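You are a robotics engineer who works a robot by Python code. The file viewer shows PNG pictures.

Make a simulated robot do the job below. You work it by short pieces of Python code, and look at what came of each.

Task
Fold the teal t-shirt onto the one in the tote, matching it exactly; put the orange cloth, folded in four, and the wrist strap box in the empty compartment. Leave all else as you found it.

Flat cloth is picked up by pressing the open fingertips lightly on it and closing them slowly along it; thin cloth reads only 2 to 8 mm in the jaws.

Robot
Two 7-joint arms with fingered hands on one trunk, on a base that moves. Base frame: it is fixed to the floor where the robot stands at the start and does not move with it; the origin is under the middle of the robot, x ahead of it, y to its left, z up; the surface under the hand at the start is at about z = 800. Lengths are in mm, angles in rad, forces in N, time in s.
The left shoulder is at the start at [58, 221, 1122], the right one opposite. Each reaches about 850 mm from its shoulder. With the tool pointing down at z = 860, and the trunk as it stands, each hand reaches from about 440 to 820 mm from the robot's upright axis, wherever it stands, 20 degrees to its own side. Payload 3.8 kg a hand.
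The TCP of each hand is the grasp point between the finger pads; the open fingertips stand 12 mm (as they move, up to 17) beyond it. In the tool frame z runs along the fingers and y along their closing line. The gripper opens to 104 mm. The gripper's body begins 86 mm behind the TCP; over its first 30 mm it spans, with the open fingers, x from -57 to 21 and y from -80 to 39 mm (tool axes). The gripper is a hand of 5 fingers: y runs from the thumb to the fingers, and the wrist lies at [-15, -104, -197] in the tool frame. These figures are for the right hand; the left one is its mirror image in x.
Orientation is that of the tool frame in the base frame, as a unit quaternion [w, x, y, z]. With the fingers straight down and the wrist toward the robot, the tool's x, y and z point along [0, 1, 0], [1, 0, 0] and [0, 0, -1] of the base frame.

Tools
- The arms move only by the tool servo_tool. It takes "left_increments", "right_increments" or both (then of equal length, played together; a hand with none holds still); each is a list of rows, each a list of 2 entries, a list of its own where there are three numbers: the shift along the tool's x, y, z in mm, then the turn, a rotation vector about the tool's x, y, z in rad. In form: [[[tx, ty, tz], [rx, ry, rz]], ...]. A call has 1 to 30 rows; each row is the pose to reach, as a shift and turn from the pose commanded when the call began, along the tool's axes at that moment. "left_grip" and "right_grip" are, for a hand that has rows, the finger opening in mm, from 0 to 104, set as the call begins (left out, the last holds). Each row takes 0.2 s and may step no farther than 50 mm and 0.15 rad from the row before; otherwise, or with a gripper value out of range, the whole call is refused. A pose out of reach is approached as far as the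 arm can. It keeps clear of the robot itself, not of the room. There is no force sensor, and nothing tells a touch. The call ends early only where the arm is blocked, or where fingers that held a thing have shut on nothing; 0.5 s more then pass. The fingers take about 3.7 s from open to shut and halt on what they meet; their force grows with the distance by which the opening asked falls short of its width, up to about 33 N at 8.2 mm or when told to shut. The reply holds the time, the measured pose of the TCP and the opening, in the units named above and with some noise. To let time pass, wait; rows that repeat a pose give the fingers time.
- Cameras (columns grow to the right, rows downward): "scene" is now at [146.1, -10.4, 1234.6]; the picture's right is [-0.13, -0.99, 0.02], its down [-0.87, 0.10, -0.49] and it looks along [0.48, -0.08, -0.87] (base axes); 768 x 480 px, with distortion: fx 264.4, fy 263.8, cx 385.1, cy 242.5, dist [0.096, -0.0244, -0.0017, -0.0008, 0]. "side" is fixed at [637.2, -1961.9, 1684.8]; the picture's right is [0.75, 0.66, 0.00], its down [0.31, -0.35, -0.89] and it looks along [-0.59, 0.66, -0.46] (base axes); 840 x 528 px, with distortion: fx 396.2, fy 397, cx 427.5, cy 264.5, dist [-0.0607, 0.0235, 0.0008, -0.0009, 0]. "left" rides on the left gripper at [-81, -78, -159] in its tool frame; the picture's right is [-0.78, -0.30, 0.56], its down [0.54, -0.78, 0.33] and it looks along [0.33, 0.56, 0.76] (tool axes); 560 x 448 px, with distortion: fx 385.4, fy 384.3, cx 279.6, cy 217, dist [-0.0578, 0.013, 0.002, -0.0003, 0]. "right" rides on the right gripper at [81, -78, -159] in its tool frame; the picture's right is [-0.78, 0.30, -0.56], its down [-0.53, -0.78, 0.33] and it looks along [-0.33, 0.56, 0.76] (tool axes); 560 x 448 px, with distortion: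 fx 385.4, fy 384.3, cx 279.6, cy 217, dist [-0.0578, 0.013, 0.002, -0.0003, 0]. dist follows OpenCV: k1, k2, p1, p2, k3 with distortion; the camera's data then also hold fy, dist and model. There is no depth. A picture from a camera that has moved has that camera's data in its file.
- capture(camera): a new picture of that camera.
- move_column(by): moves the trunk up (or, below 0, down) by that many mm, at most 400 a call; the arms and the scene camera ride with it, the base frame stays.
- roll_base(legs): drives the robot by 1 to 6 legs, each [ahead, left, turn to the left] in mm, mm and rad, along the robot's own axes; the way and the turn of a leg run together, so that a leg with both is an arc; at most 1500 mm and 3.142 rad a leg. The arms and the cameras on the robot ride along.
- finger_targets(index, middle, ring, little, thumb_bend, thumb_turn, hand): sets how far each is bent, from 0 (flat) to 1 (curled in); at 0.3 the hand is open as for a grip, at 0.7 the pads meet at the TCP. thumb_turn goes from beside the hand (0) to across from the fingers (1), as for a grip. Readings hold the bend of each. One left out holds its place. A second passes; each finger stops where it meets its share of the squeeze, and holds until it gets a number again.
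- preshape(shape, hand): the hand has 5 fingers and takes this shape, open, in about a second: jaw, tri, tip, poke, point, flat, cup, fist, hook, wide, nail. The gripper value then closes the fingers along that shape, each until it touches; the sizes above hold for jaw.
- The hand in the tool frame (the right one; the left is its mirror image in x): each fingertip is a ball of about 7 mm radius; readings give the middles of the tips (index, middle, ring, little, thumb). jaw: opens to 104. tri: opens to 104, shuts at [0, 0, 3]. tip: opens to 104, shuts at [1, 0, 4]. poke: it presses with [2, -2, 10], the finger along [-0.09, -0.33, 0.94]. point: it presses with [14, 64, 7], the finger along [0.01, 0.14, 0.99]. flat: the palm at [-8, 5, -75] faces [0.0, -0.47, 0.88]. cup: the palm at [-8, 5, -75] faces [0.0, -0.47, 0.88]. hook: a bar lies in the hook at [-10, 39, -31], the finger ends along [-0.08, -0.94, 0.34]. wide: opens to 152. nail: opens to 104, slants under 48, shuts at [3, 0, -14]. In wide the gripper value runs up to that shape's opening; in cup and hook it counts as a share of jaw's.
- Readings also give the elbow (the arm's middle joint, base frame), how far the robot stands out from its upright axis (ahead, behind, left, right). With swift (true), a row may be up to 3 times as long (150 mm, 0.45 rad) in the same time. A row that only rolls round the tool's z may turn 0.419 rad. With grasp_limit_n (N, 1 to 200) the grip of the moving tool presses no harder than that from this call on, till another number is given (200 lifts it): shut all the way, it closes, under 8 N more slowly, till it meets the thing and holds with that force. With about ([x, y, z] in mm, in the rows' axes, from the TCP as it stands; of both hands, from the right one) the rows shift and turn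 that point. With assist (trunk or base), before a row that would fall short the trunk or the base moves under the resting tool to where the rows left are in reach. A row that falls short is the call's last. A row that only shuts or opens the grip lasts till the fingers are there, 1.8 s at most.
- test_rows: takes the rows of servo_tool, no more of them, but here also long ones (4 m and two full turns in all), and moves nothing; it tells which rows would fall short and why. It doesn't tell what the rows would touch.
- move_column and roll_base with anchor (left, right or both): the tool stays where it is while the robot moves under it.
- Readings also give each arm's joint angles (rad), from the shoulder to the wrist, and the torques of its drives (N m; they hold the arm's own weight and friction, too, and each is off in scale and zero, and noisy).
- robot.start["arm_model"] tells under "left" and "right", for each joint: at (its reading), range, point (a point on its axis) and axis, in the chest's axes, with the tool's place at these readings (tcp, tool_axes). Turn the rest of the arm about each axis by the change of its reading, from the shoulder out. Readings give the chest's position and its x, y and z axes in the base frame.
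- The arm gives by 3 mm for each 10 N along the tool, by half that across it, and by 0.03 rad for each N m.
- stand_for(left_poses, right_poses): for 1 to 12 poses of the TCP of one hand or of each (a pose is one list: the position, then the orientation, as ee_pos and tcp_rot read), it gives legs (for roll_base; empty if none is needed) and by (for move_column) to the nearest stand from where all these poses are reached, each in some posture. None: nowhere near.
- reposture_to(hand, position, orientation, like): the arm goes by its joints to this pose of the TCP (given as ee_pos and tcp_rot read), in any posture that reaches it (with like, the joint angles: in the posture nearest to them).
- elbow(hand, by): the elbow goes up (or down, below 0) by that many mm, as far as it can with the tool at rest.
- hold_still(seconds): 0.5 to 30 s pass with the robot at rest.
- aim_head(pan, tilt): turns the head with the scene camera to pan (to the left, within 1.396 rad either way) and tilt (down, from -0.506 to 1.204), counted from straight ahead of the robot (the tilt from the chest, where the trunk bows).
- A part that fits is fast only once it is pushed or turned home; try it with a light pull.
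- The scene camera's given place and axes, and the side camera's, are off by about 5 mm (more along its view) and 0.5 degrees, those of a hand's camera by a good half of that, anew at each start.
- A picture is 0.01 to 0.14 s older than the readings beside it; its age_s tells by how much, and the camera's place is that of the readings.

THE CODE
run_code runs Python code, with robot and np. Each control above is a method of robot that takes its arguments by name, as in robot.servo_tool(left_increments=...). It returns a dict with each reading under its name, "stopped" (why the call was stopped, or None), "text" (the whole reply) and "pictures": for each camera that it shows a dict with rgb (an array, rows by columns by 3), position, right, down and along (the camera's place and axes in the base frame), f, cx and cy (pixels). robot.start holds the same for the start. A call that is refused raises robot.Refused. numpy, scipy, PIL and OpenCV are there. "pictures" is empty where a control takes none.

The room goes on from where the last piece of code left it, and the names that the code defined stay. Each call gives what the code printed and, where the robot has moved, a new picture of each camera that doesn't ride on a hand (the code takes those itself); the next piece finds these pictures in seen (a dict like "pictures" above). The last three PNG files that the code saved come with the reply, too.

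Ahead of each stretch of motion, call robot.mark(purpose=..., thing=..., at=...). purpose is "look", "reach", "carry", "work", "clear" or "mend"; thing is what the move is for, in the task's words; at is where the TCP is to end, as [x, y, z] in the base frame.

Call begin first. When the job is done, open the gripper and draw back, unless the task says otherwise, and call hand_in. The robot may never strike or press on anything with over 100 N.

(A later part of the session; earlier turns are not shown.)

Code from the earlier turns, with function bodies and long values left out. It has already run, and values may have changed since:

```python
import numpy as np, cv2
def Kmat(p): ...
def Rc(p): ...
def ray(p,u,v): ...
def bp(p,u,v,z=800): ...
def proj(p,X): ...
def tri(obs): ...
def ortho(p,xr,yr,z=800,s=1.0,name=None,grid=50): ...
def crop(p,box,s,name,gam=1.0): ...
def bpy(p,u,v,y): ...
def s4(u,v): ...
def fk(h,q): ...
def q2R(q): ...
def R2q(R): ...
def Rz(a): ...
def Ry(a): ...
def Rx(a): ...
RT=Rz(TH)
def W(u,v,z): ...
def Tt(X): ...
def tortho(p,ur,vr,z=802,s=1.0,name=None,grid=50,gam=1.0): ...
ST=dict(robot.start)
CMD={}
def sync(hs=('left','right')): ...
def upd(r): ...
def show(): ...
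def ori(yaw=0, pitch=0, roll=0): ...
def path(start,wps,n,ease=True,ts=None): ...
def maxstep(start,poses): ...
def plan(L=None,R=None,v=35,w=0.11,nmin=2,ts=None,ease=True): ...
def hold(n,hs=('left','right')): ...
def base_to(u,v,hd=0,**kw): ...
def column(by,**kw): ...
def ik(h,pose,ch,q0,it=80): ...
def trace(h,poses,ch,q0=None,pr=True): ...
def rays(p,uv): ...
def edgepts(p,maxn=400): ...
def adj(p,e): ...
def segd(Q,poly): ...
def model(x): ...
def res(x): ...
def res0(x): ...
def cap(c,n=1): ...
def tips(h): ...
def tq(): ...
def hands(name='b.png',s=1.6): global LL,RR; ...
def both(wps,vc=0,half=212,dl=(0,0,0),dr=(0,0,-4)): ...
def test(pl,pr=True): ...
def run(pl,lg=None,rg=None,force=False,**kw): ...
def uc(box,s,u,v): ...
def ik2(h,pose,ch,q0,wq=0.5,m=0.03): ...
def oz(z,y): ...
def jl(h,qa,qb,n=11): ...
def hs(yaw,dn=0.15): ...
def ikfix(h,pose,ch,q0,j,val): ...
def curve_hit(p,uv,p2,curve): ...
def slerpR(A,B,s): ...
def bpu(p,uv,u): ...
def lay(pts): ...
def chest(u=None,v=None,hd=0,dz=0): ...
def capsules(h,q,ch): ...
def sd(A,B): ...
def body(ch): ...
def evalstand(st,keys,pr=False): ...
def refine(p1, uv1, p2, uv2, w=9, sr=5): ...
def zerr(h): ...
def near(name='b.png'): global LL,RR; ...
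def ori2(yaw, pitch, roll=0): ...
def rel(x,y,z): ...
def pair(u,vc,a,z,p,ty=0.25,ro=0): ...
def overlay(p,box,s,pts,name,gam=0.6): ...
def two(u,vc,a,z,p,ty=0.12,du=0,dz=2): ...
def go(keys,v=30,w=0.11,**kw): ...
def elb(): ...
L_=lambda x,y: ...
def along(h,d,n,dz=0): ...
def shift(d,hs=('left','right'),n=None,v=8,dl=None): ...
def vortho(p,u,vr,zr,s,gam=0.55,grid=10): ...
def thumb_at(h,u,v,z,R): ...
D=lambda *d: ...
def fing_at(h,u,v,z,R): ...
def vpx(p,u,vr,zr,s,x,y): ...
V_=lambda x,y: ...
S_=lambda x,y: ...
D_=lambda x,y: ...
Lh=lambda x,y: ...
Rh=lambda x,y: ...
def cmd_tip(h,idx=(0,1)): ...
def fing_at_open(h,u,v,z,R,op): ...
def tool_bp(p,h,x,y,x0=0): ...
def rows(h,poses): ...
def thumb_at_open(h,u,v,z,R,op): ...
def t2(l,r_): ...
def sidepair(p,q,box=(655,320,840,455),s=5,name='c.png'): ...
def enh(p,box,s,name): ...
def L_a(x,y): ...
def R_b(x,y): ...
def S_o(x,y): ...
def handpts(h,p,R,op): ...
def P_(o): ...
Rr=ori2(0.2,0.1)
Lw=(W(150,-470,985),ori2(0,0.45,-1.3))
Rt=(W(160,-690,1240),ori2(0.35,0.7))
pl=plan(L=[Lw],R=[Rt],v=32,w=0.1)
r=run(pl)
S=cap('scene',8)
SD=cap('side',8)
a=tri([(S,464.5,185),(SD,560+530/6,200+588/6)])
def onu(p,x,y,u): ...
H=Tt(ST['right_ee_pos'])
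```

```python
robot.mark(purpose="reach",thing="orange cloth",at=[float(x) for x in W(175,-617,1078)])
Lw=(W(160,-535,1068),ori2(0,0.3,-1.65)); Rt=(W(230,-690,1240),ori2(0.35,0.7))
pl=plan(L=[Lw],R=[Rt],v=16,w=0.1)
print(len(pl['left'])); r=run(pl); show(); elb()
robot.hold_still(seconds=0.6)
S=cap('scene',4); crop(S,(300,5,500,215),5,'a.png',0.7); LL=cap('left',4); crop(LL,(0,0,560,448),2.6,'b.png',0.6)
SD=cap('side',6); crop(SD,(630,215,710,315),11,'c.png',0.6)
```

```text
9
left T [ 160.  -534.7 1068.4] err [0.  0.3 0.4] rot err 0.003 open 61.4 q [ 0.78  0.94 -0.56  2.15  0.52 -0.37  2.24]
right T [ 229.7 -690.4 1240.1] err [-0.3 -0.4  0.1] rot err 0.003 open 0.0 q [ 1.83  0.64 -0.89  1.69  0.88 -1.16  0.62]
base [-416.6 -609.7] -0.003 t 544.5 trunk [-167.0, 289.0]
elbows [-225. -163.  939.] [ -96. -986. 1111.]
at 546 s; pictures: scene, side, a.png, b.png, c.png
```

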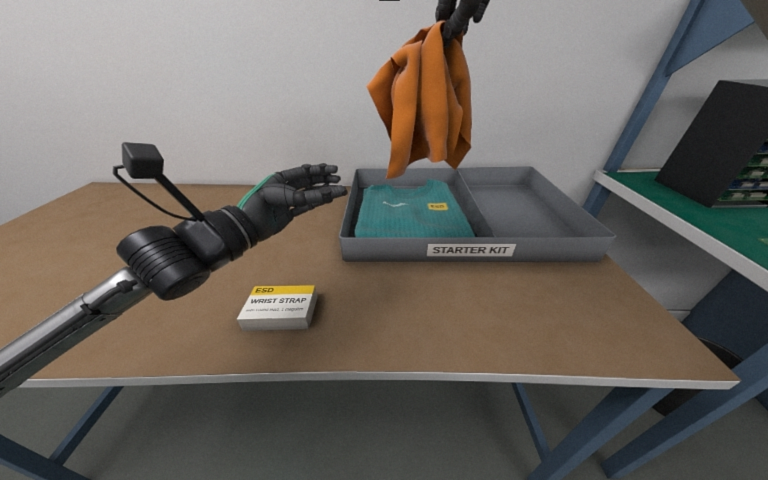

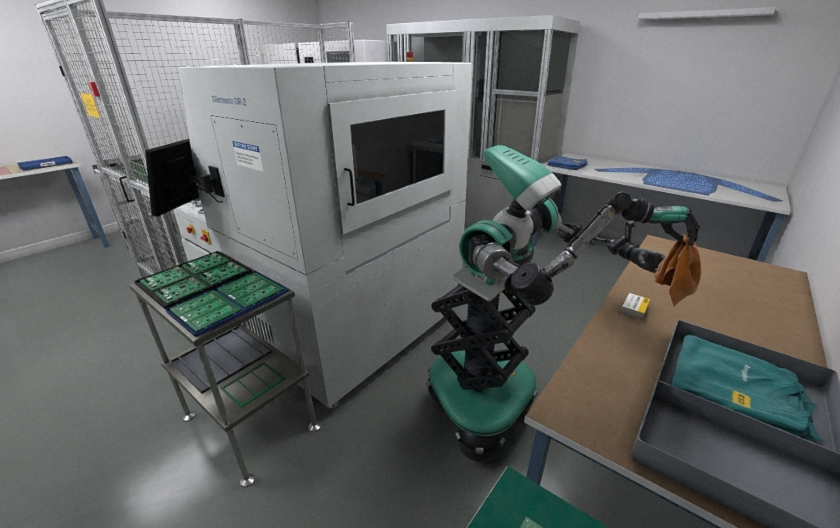

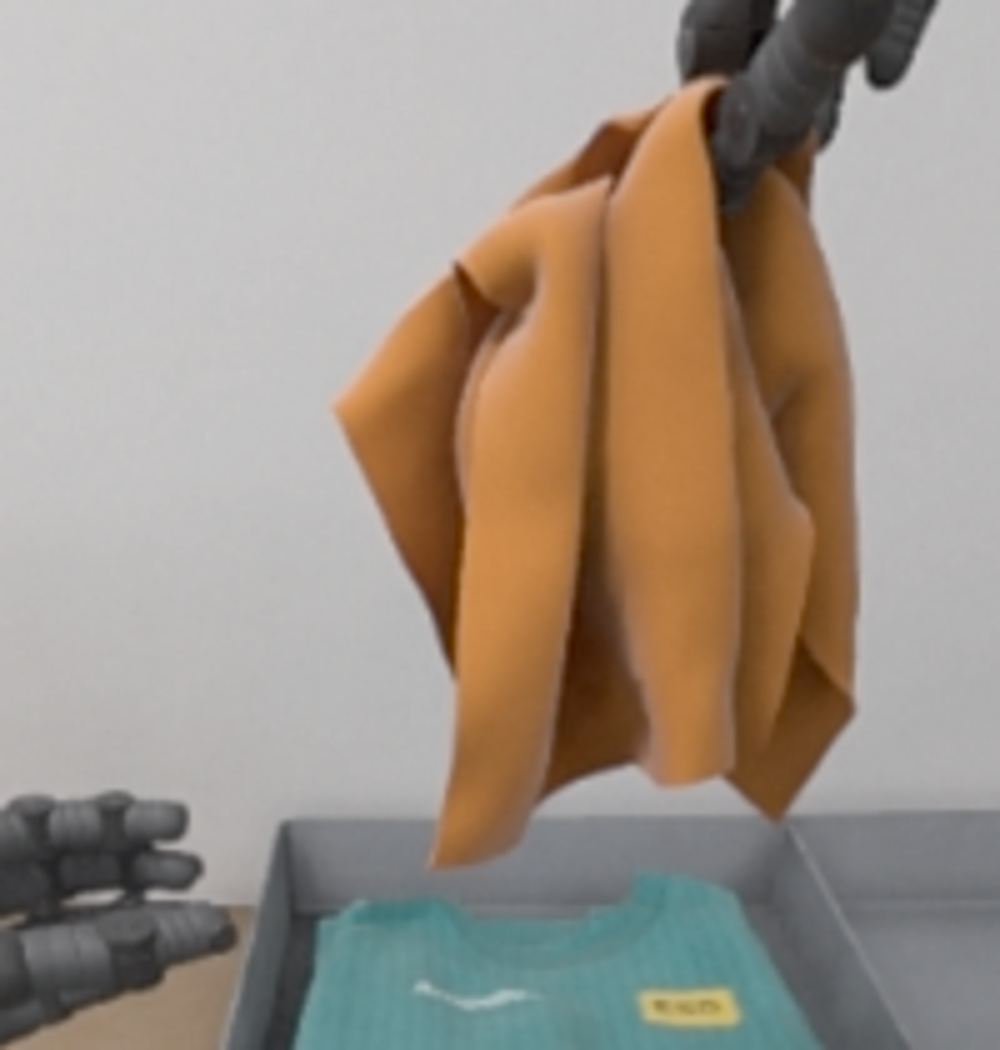

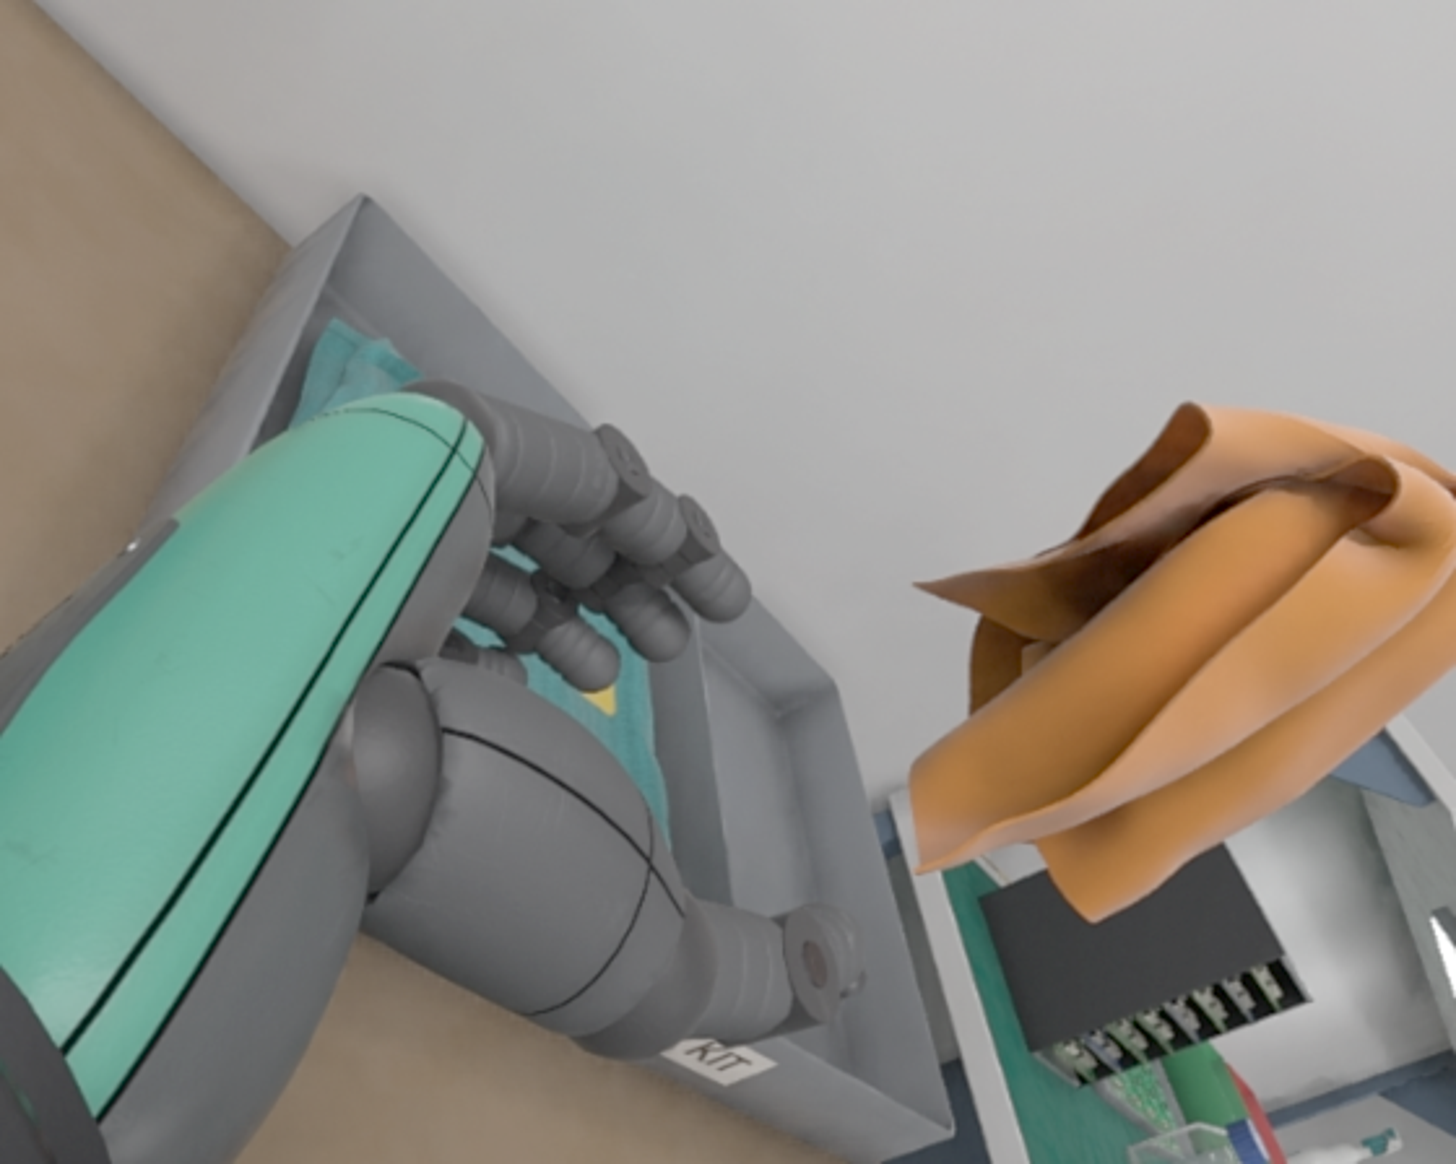

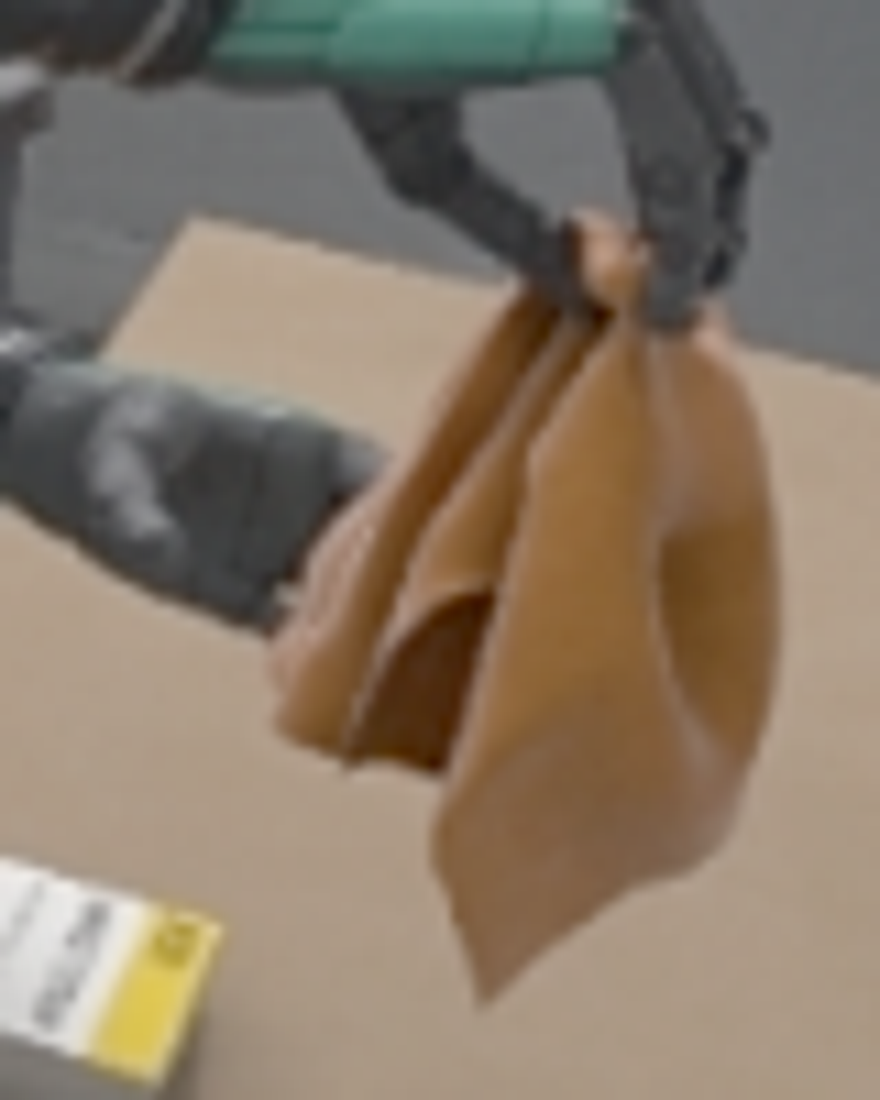

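```python
def tri_rays(rs):
    A=np.zeros((3,3));b=np.zeros(3)
    for c,d in rs:
        d=d/np.linalg.norm(d); M=np.eye(3)-np.outer(d,d);A+=M;b+=M@c
    X=np.linalg.solve(A,b); return X.round(1),[round(float(np.linalg.norm(np.cross(X-c,d/np.linalg.norm(d)))),1) for c,d in rs]
def tray(p,x,y,off=(0,0,0)):
    c=Tt(p['position']); d=Tt(np.array(p['position'])+ray(p,x,y))-c; return (c+np.array(off,float),d)
def lb(x,y,s=2.6): return tray(LL,(x+.5)/s-.5,(y+.5)/s-.5)
def so(x,y): return tray(S,350+(x+.5)/6-.5,5+(y+.5)/6-.5,(70,0,0))   # the earlier picture, before the cloth moved 70 mm
def sn(x,y): return tray(S,300+(x+.5)/5-.5,5+(y+.5)/5-.5)
print('A',tri_rays([lb(914,584),so(257,915)]))
print('B',tri_rays([lb(1200,410),sn(333,408)]))
print('P1',tri_rays([lb(918,872),sn(430,866)]))
print('curl',tri_rays([lb(1390,465),sn(458,262)]))
print('mid',tri_rays([lb(1095,920),sn(665,785)]))
print(tips('left'),Tt(LL['position']))
crop(LL,(330,130,560,370),5.5,'b.png',0.5)
```

```text
A (array([ 260. , -621. , 1091.2]), [0.4, 0.4])
B (array([ 225.4, -582.3, 1180. ]), [0.1, 0.1])
P1 (array([ 162.7, -610.4, 1068.7]), [0.3, 0.3])
curl (array([ 212.7, -618.1, 1213.4]), [0.1, 0.1])
mid (array([ 167.9, -680.9, 1091.7]), [0.6, 0.6])
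[[ 197.1 -527.1 1072.9]
 [ 196.5 -528.9 1056.4]
 [ 196.  -526.6 1038.9]
 [ 193.6 -514.8 1023.5]
 [ 124.4 -548.7 1069.9]] [  36.38826458 -399.84043682 1136.5677648 ]
at 546 s; pictures: b.png
```

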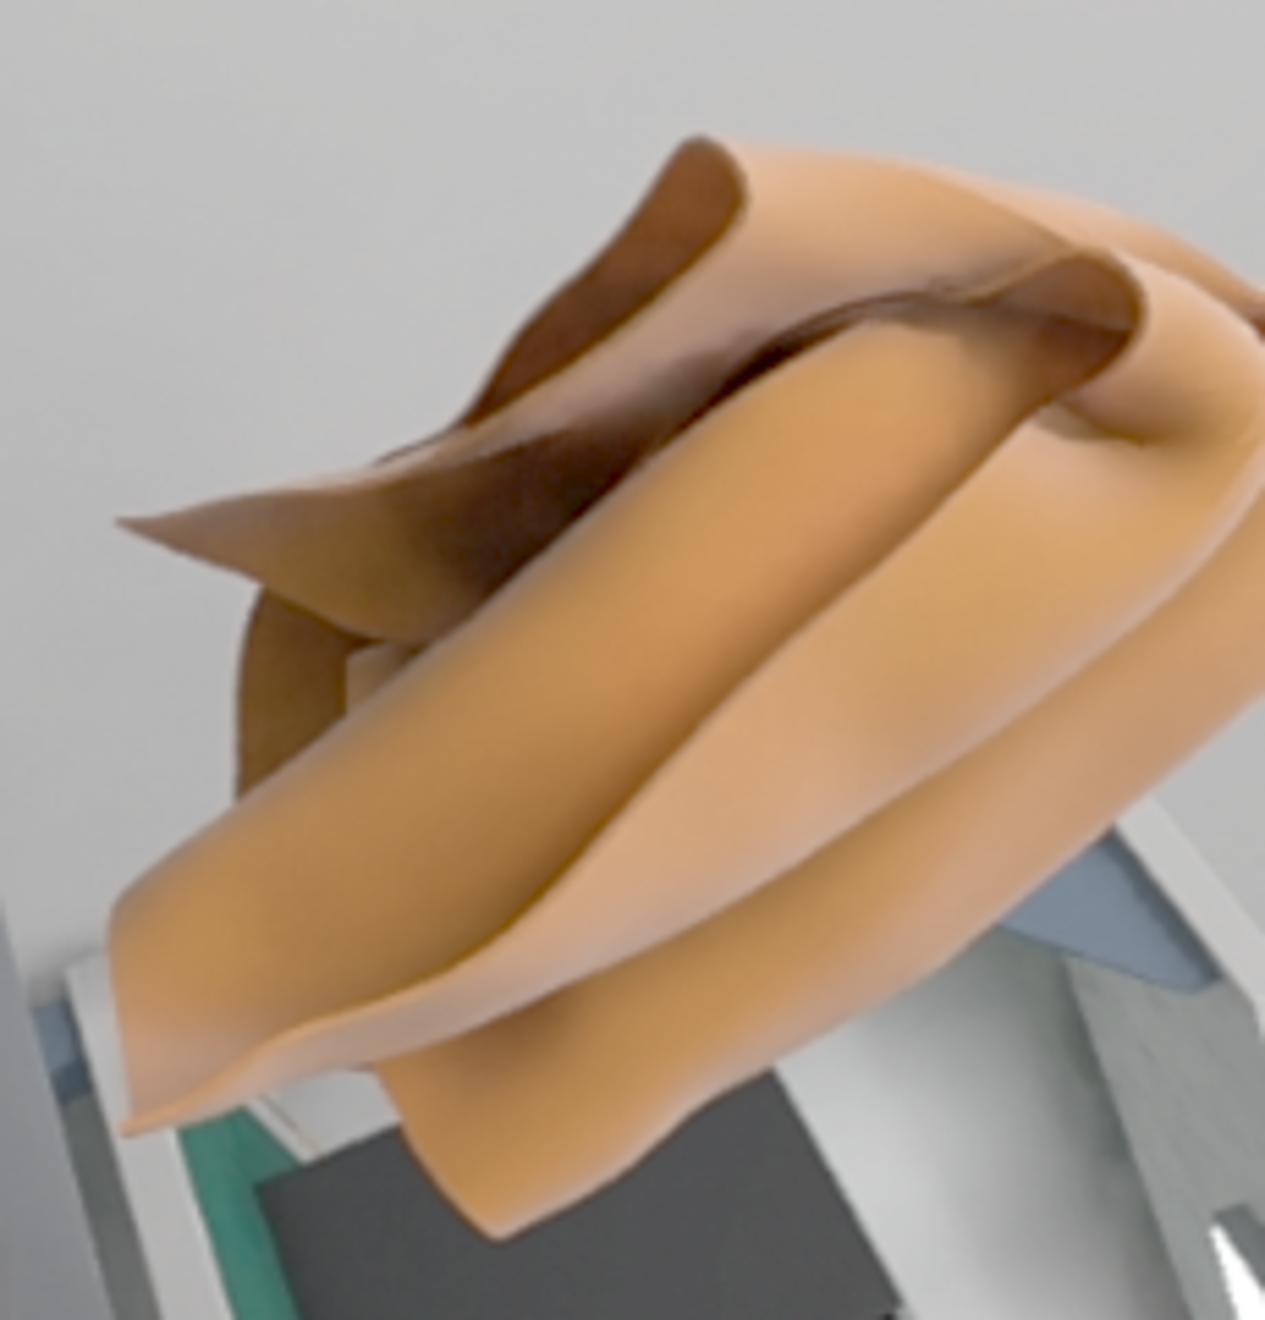

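```python
def lc(x,y): return tray(LL,330+(x+.5)/5.5-.5,130+(y+.5)/5.5-.5)
def best(r1,poly,f):
    poly=np.array(poly,float); o=[]
    for a,b in zip(poly[:-1],poly[1:]):
        for t in np.linspace(0,1,60):
            X,e=tri_rays([r1,f(*(a+t*(b-a)))]); o.append((e[0],X))
    return min(o,key=lambda k:k[0])
for q in [(250,492),(380,468),(470,430),(600,350)]:
    print('e1',best(lc(*q),[(257,915),(205,785),(80,535)],so))
for q in [(200,557),(260,585),(340,615),(420,645)]:
    print('e2',best(lc(*q),[(440,690),(470,790),(535,803),(590,775),(645,763)],sn), [ (lambda c,d:(c+d*(u-c[0])/d[0]).round(0).tolist())(*lc(*q)) for u in (240,250,260,270)])
```

```text
e1 (0.1, array([ 245.8, -614.1, 1111.6]))
e1 (0.1, array([ 232.9, -608.7, 1128.4]))
e1 (0.1, array([ 226.3, -603.5, 1140.5]))
e1 (0.1, array([ 220. , -595.3, 1157.8]))
e2 (1.5, array([ 238.1, -613.3, 1100.3])) [[240.0, -615.0, 1101.0], [250.0, -625.0, 1100.0], [260.0, -636.0, 1098.0], [270.0, -646.0, 1096.0]]
e2 (3.0, array([ 227.7, -613.1, 1104.8])) [[240.0, -625.0, 1106.0], [250.0, -637.0, 1104.0], [260.0, -648.0, 1103.0], [270.0, -659.0, 1101.0]]
e2 (5.1, array([ 215.6, -612.8, 1110.4])) [[240.0, -639.0, 1113.0], [250.0, -651.0, 1111.0], [260.0, -663.0, 1110.0], [270.0, -674.0, 1109.0]]
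e2 (7.1, array([ 204.3, -612.4, 1115.7])) [[240.0, -653.0, 1120.0], [250.0, -666.0, 1119.0], [260.0, -678.0, 1118.0], [270.0, -691.0, 1117.0]]
at 546 s; pictures: none, as the robot has not moved
```

```python
Rg=ori2(0,0.2,-1.72)
G=W(249,-634,1114); zt=Rg[:,2]
robot.mark(purpose="reach",thing="orange cloth",at=[float(x) for x in G])
pl=plan(L=[(G-70*zt,Rg),(G-35*zt,Rg),(G,Rg)],v=18,w=0.1)
print(len(pl['left'])); r=run(pl,lg=38); show(); print(tips('left'))
S=cap('scene',4); crop(S,(300,5,500,215),5,'a.png',0.7); LL=cap('left',3); crop(LL,(190,130,480,420),4,'b.png',0.55)
```

```text
16
left T [ 249.1 -633.7 1114.2] err [0.1 0.3 0.2] rot err 0.001 open 37.4 q [ 1.22  0.56 -0.85  1.69  0.68 -0.32  2.08]
right T [ 229.3 -690.  1240.4] err [-0.7 -0.   0.4] rot err 0.003 open 0.0 q [ 1.85  0.65 -0.91  1.69  0.89 -1.15  0.63]
base [-416.6 -609.7] -0.003 t 549.3 trunk [-167.0, 289.0]
[[ 274.6 -631.3 1119.5]
 [ 275.3 -633.7 1102.9]
 [ 275.4 -632.2 1086.4]
 [ 275.3 -621.2 1069.5]
 [ 224.1 -641.6 1115.7]]
at 550 s; pictures: scene, side, a.png, b.png
```

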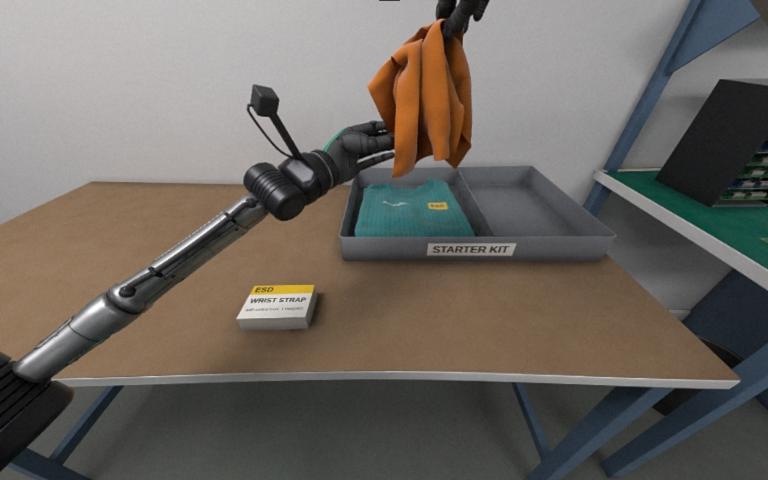

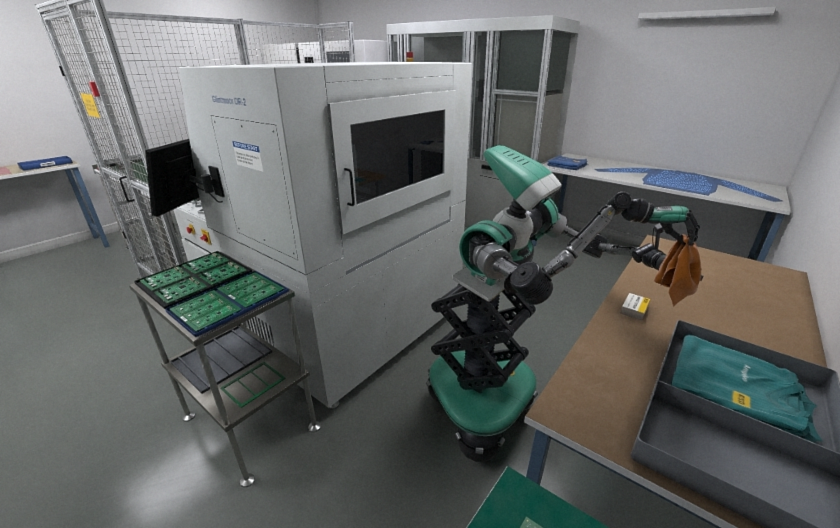

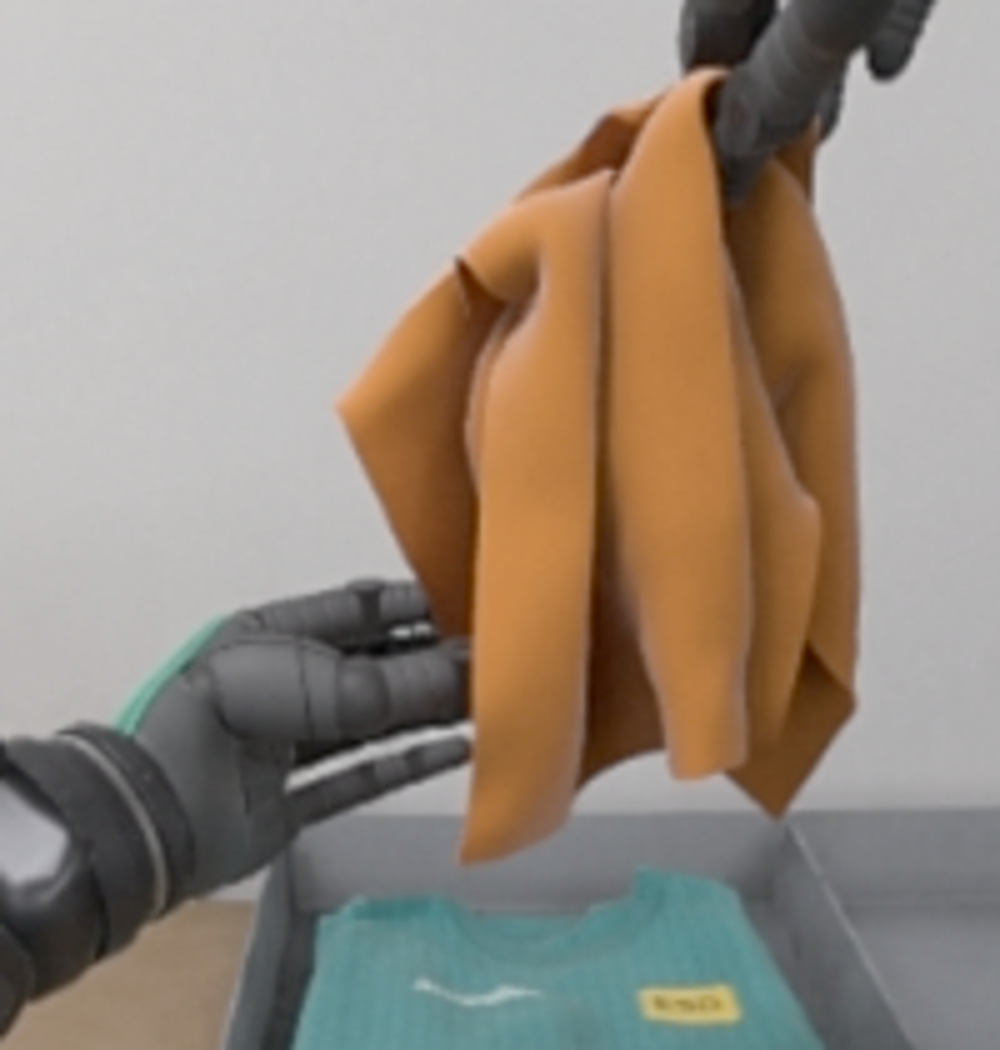

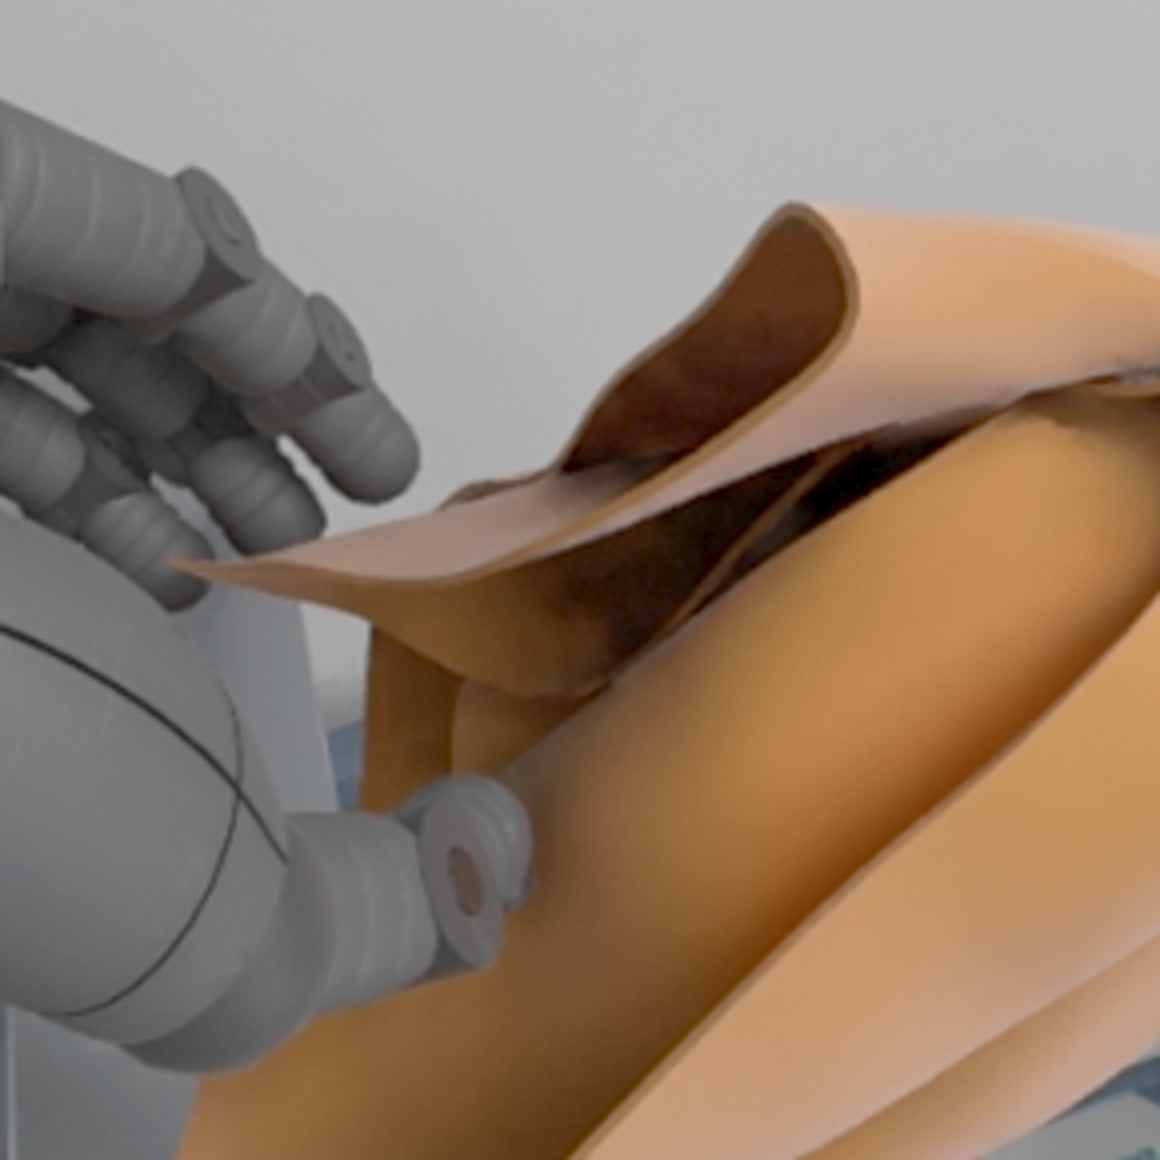

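```python
def ld(x,y): return tray(LL,190+(x+.5)/4-.5,130+(y+.5)/4-.5)
Rt_=RT.T@q2R(ST['left_tcp_rot']); Pt=Tt(ST['left_ee_pos'])
def intool(X): return (Rt_.T@(np.array(X)-Pt)).round(1)
X,e=tri_rays([ld(168,562),so(257,915)]); print('tip',X,e,intool(X))
for q in [(300,577),(400,581),(470,575),(560,535)]:
    e,X=best(ld(*q),[(257,915),(205,785),(80,535)],so); print('e1',X,e,intool(X))
tip=tri_rays([ld(168,562),so(257,915)])[0]
for q in [(300,600),(370,620),(470,680)]:
    c,d=ld(*q); print('e2',[(intool(c+d*t).tolist(),round(float(np.linalg.norm(c+d*t-tip)))) for t in (195,205,215,225,235)])
```

```text
tip [ 261.3 -621.3 1089.9] [1.0, 1.0] [ 22.2  15.1 -13.2]
e1 [ 243.2 -613.5 1112.4] 0.1 [ -1.2  -1.7 -21. ]
e1 [ 233.4 -609.4 1125.4] 0.1 [-14.7 -10.9 -25. ]
e1 [ 227.6 -605.8 1134.1] 0.0 [-23.9 -16.1 -28.4]
e1 [ 223.4 -600.5 1145.5] 0.1 [-35.9 -19.5 -32.7]
e2 [([8.0, 3.8, -6.4], 19), ([12.5, 8.1, 1.4], 19), ([16.9, 12.4, 9.3], 23), ([21.4, 16.7, 17.1], 30), ([25.9, 21.0, 24.9], 39)]
e2 [([2.5, -0.9, -1.0], 28), ([6.6, 3.2, 7.2], 28), ([10.8, 7.3, 15.3], 32), ([15.0, 11.4, 23.4], 37), ([19.2, 15.4, 31.5], 45)]
e2 [([-3.9, -11.1, 6.8], 42), ([-0.1, -7.6, 15.3], 43), ([3.8, -4.0, 23.9], 46), ([7.6, -0.5, 32.4], 50), ([11.4, 3.1, 40.9], 56)]
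at 550 s; pictures: none, as the robot has not moved
```

```python
p,R=CMD['left']
r=run({'left':[(p+np.array([0,0,min(3,i+1.)]),R) for i in range(10)]},lg=0,grasp_limit_n=20); print(ST['left_opening'])
LL=cap('left',2); crop(LL,(190,130,480,420),3,'a.png',0.55)
robot.mark(purpose="work",thing="orange cloth",at=[float(x) for x in W(160,-560,1320)])
pl=plan(L=[(W(150,-600,1175),ori2(0,0.3,-1.35))],R=[(W(140,-705,1255),ori2(0.3,0.7))],v=22)
r=run(pl); show()
LL=cap('left',2); crop(LL,(190,130,480,420),3,'b.png',0.55)
```

```text
0.0
left T [ 149.  -600.1 1175.4] err [-1.  -0.1  0.4] rot err 0.004 open 0.0 q [ 1.44  0.82 -0.82  2.11  0.8  -0.88  2.07]
right T [ 139.3 -705.1 1255. ] err [-0.7 -0.1  0. ] rot err 0.006 open 0.0 q [ 1.87  0.77 -0.83  1.99  0.94 -1.36  0.78]
base [-416.6 -609.7] -0.003 t 554.7 trunk [-167.0, 289.0]
at 556 s; pictures: scene, side, a.png, b.png
```

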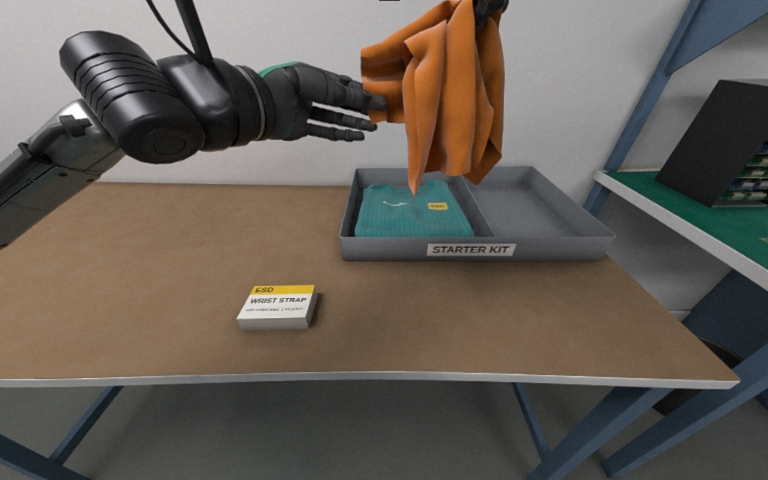

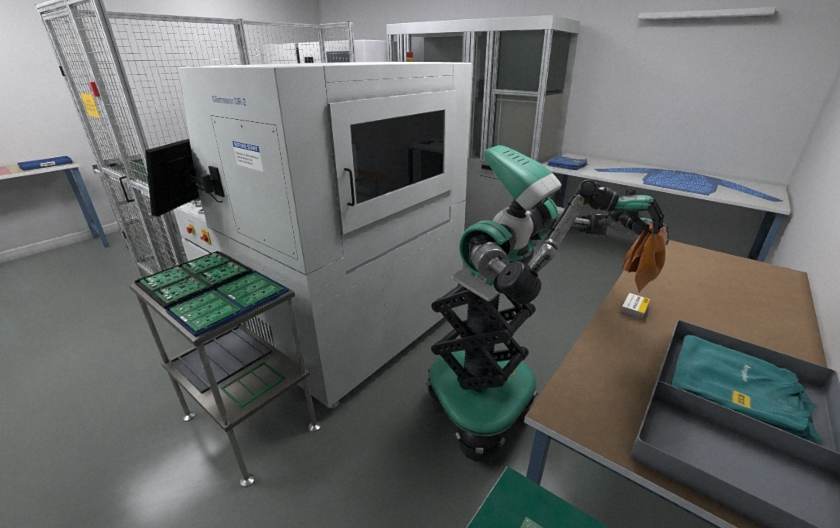

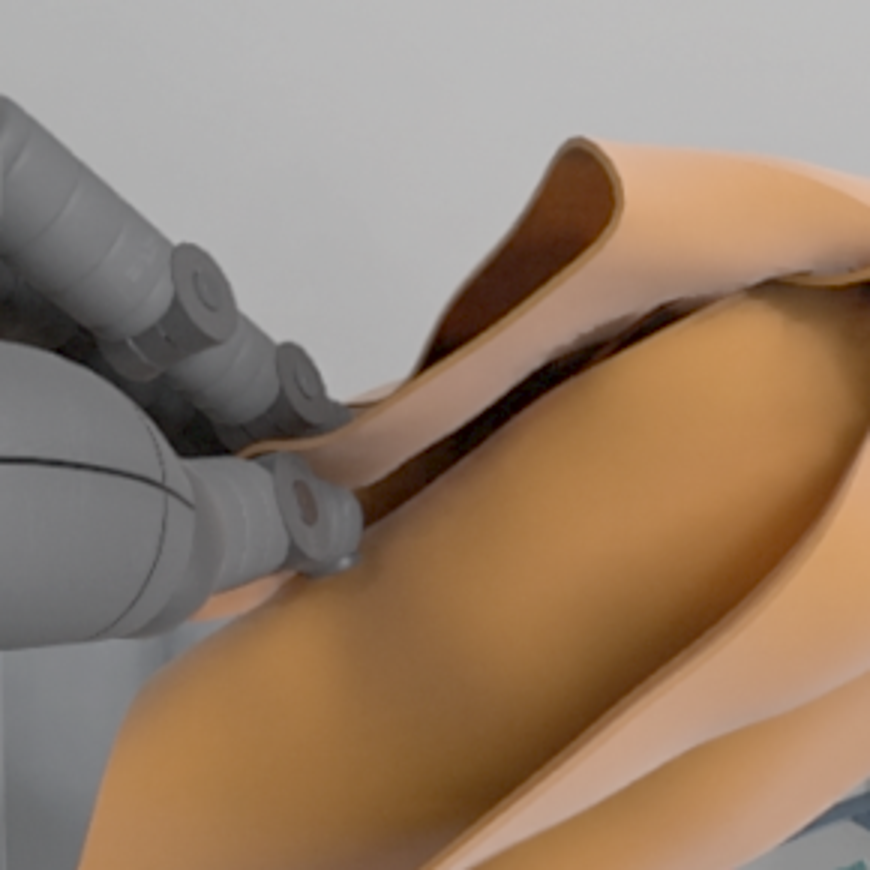

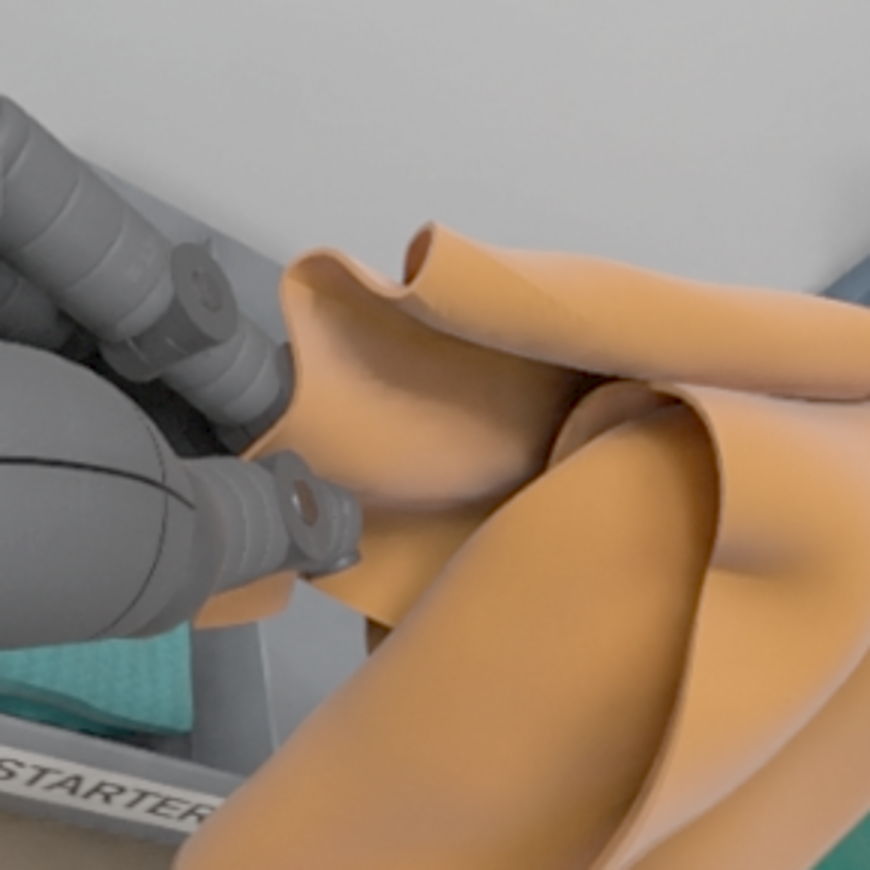

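```python
pl=plan(L=[(W(152,-600,1200),ori2(0,0.35,-1.15))],R=[(W(140,-712,1262),ori2(0.3,0.7))],nmin=6)
r=run(pl,rg=44)
pl=plan(L=[(W(160,-598,1250),ori2(-0.1,0.5,-0.75)),(W(170,-590,1310),ori2(-0.2,0.65,-0.2))],R=[(W(155,-800,1215),ori2(0.25,0.6,0.4)),(W(190,-790,1020),ori2(0,0.3,1.55))],v=34,w=0.11)
print(len(pl['left'])); r=run(pl); show(); elb()
robot.hold_still(seconds=1.0)
S=cap('scene',4); crop(S,(270,0,560,320),4,'a.png',0.7); RR=cap('right',3); crop(RR,(0,0,560,448),2.4,'b.png',0.6)
SD=cap('side',6); crop(SD,(600,190,720,370),6.5,'c.png',0.6)
```

```text
19
left T [ 169.  -590.6 1310.2] err [-1.  -0.6  0.2] rot err 0.004 open 0.0 q [ 2.18  0.5  -1.07  1.62  0.96 -1.38  1.04]
right T [ 189.3 -790.4 1020.8] err [-0.7 -0.4  0.8] rot err 0.004 open 42.5 q [ 0.7   1.18 -0.53  1.95  1.75 -0.14  1.05]
base [-416.6 -609.7] -0.003 t 562.2 trunk [-167.0, 289.0]
elbows [-101. -271. 1197.] [ -263. -1095.   982.]
at 569 s; pictures: scene, side, a.png, b.png, c.png
```

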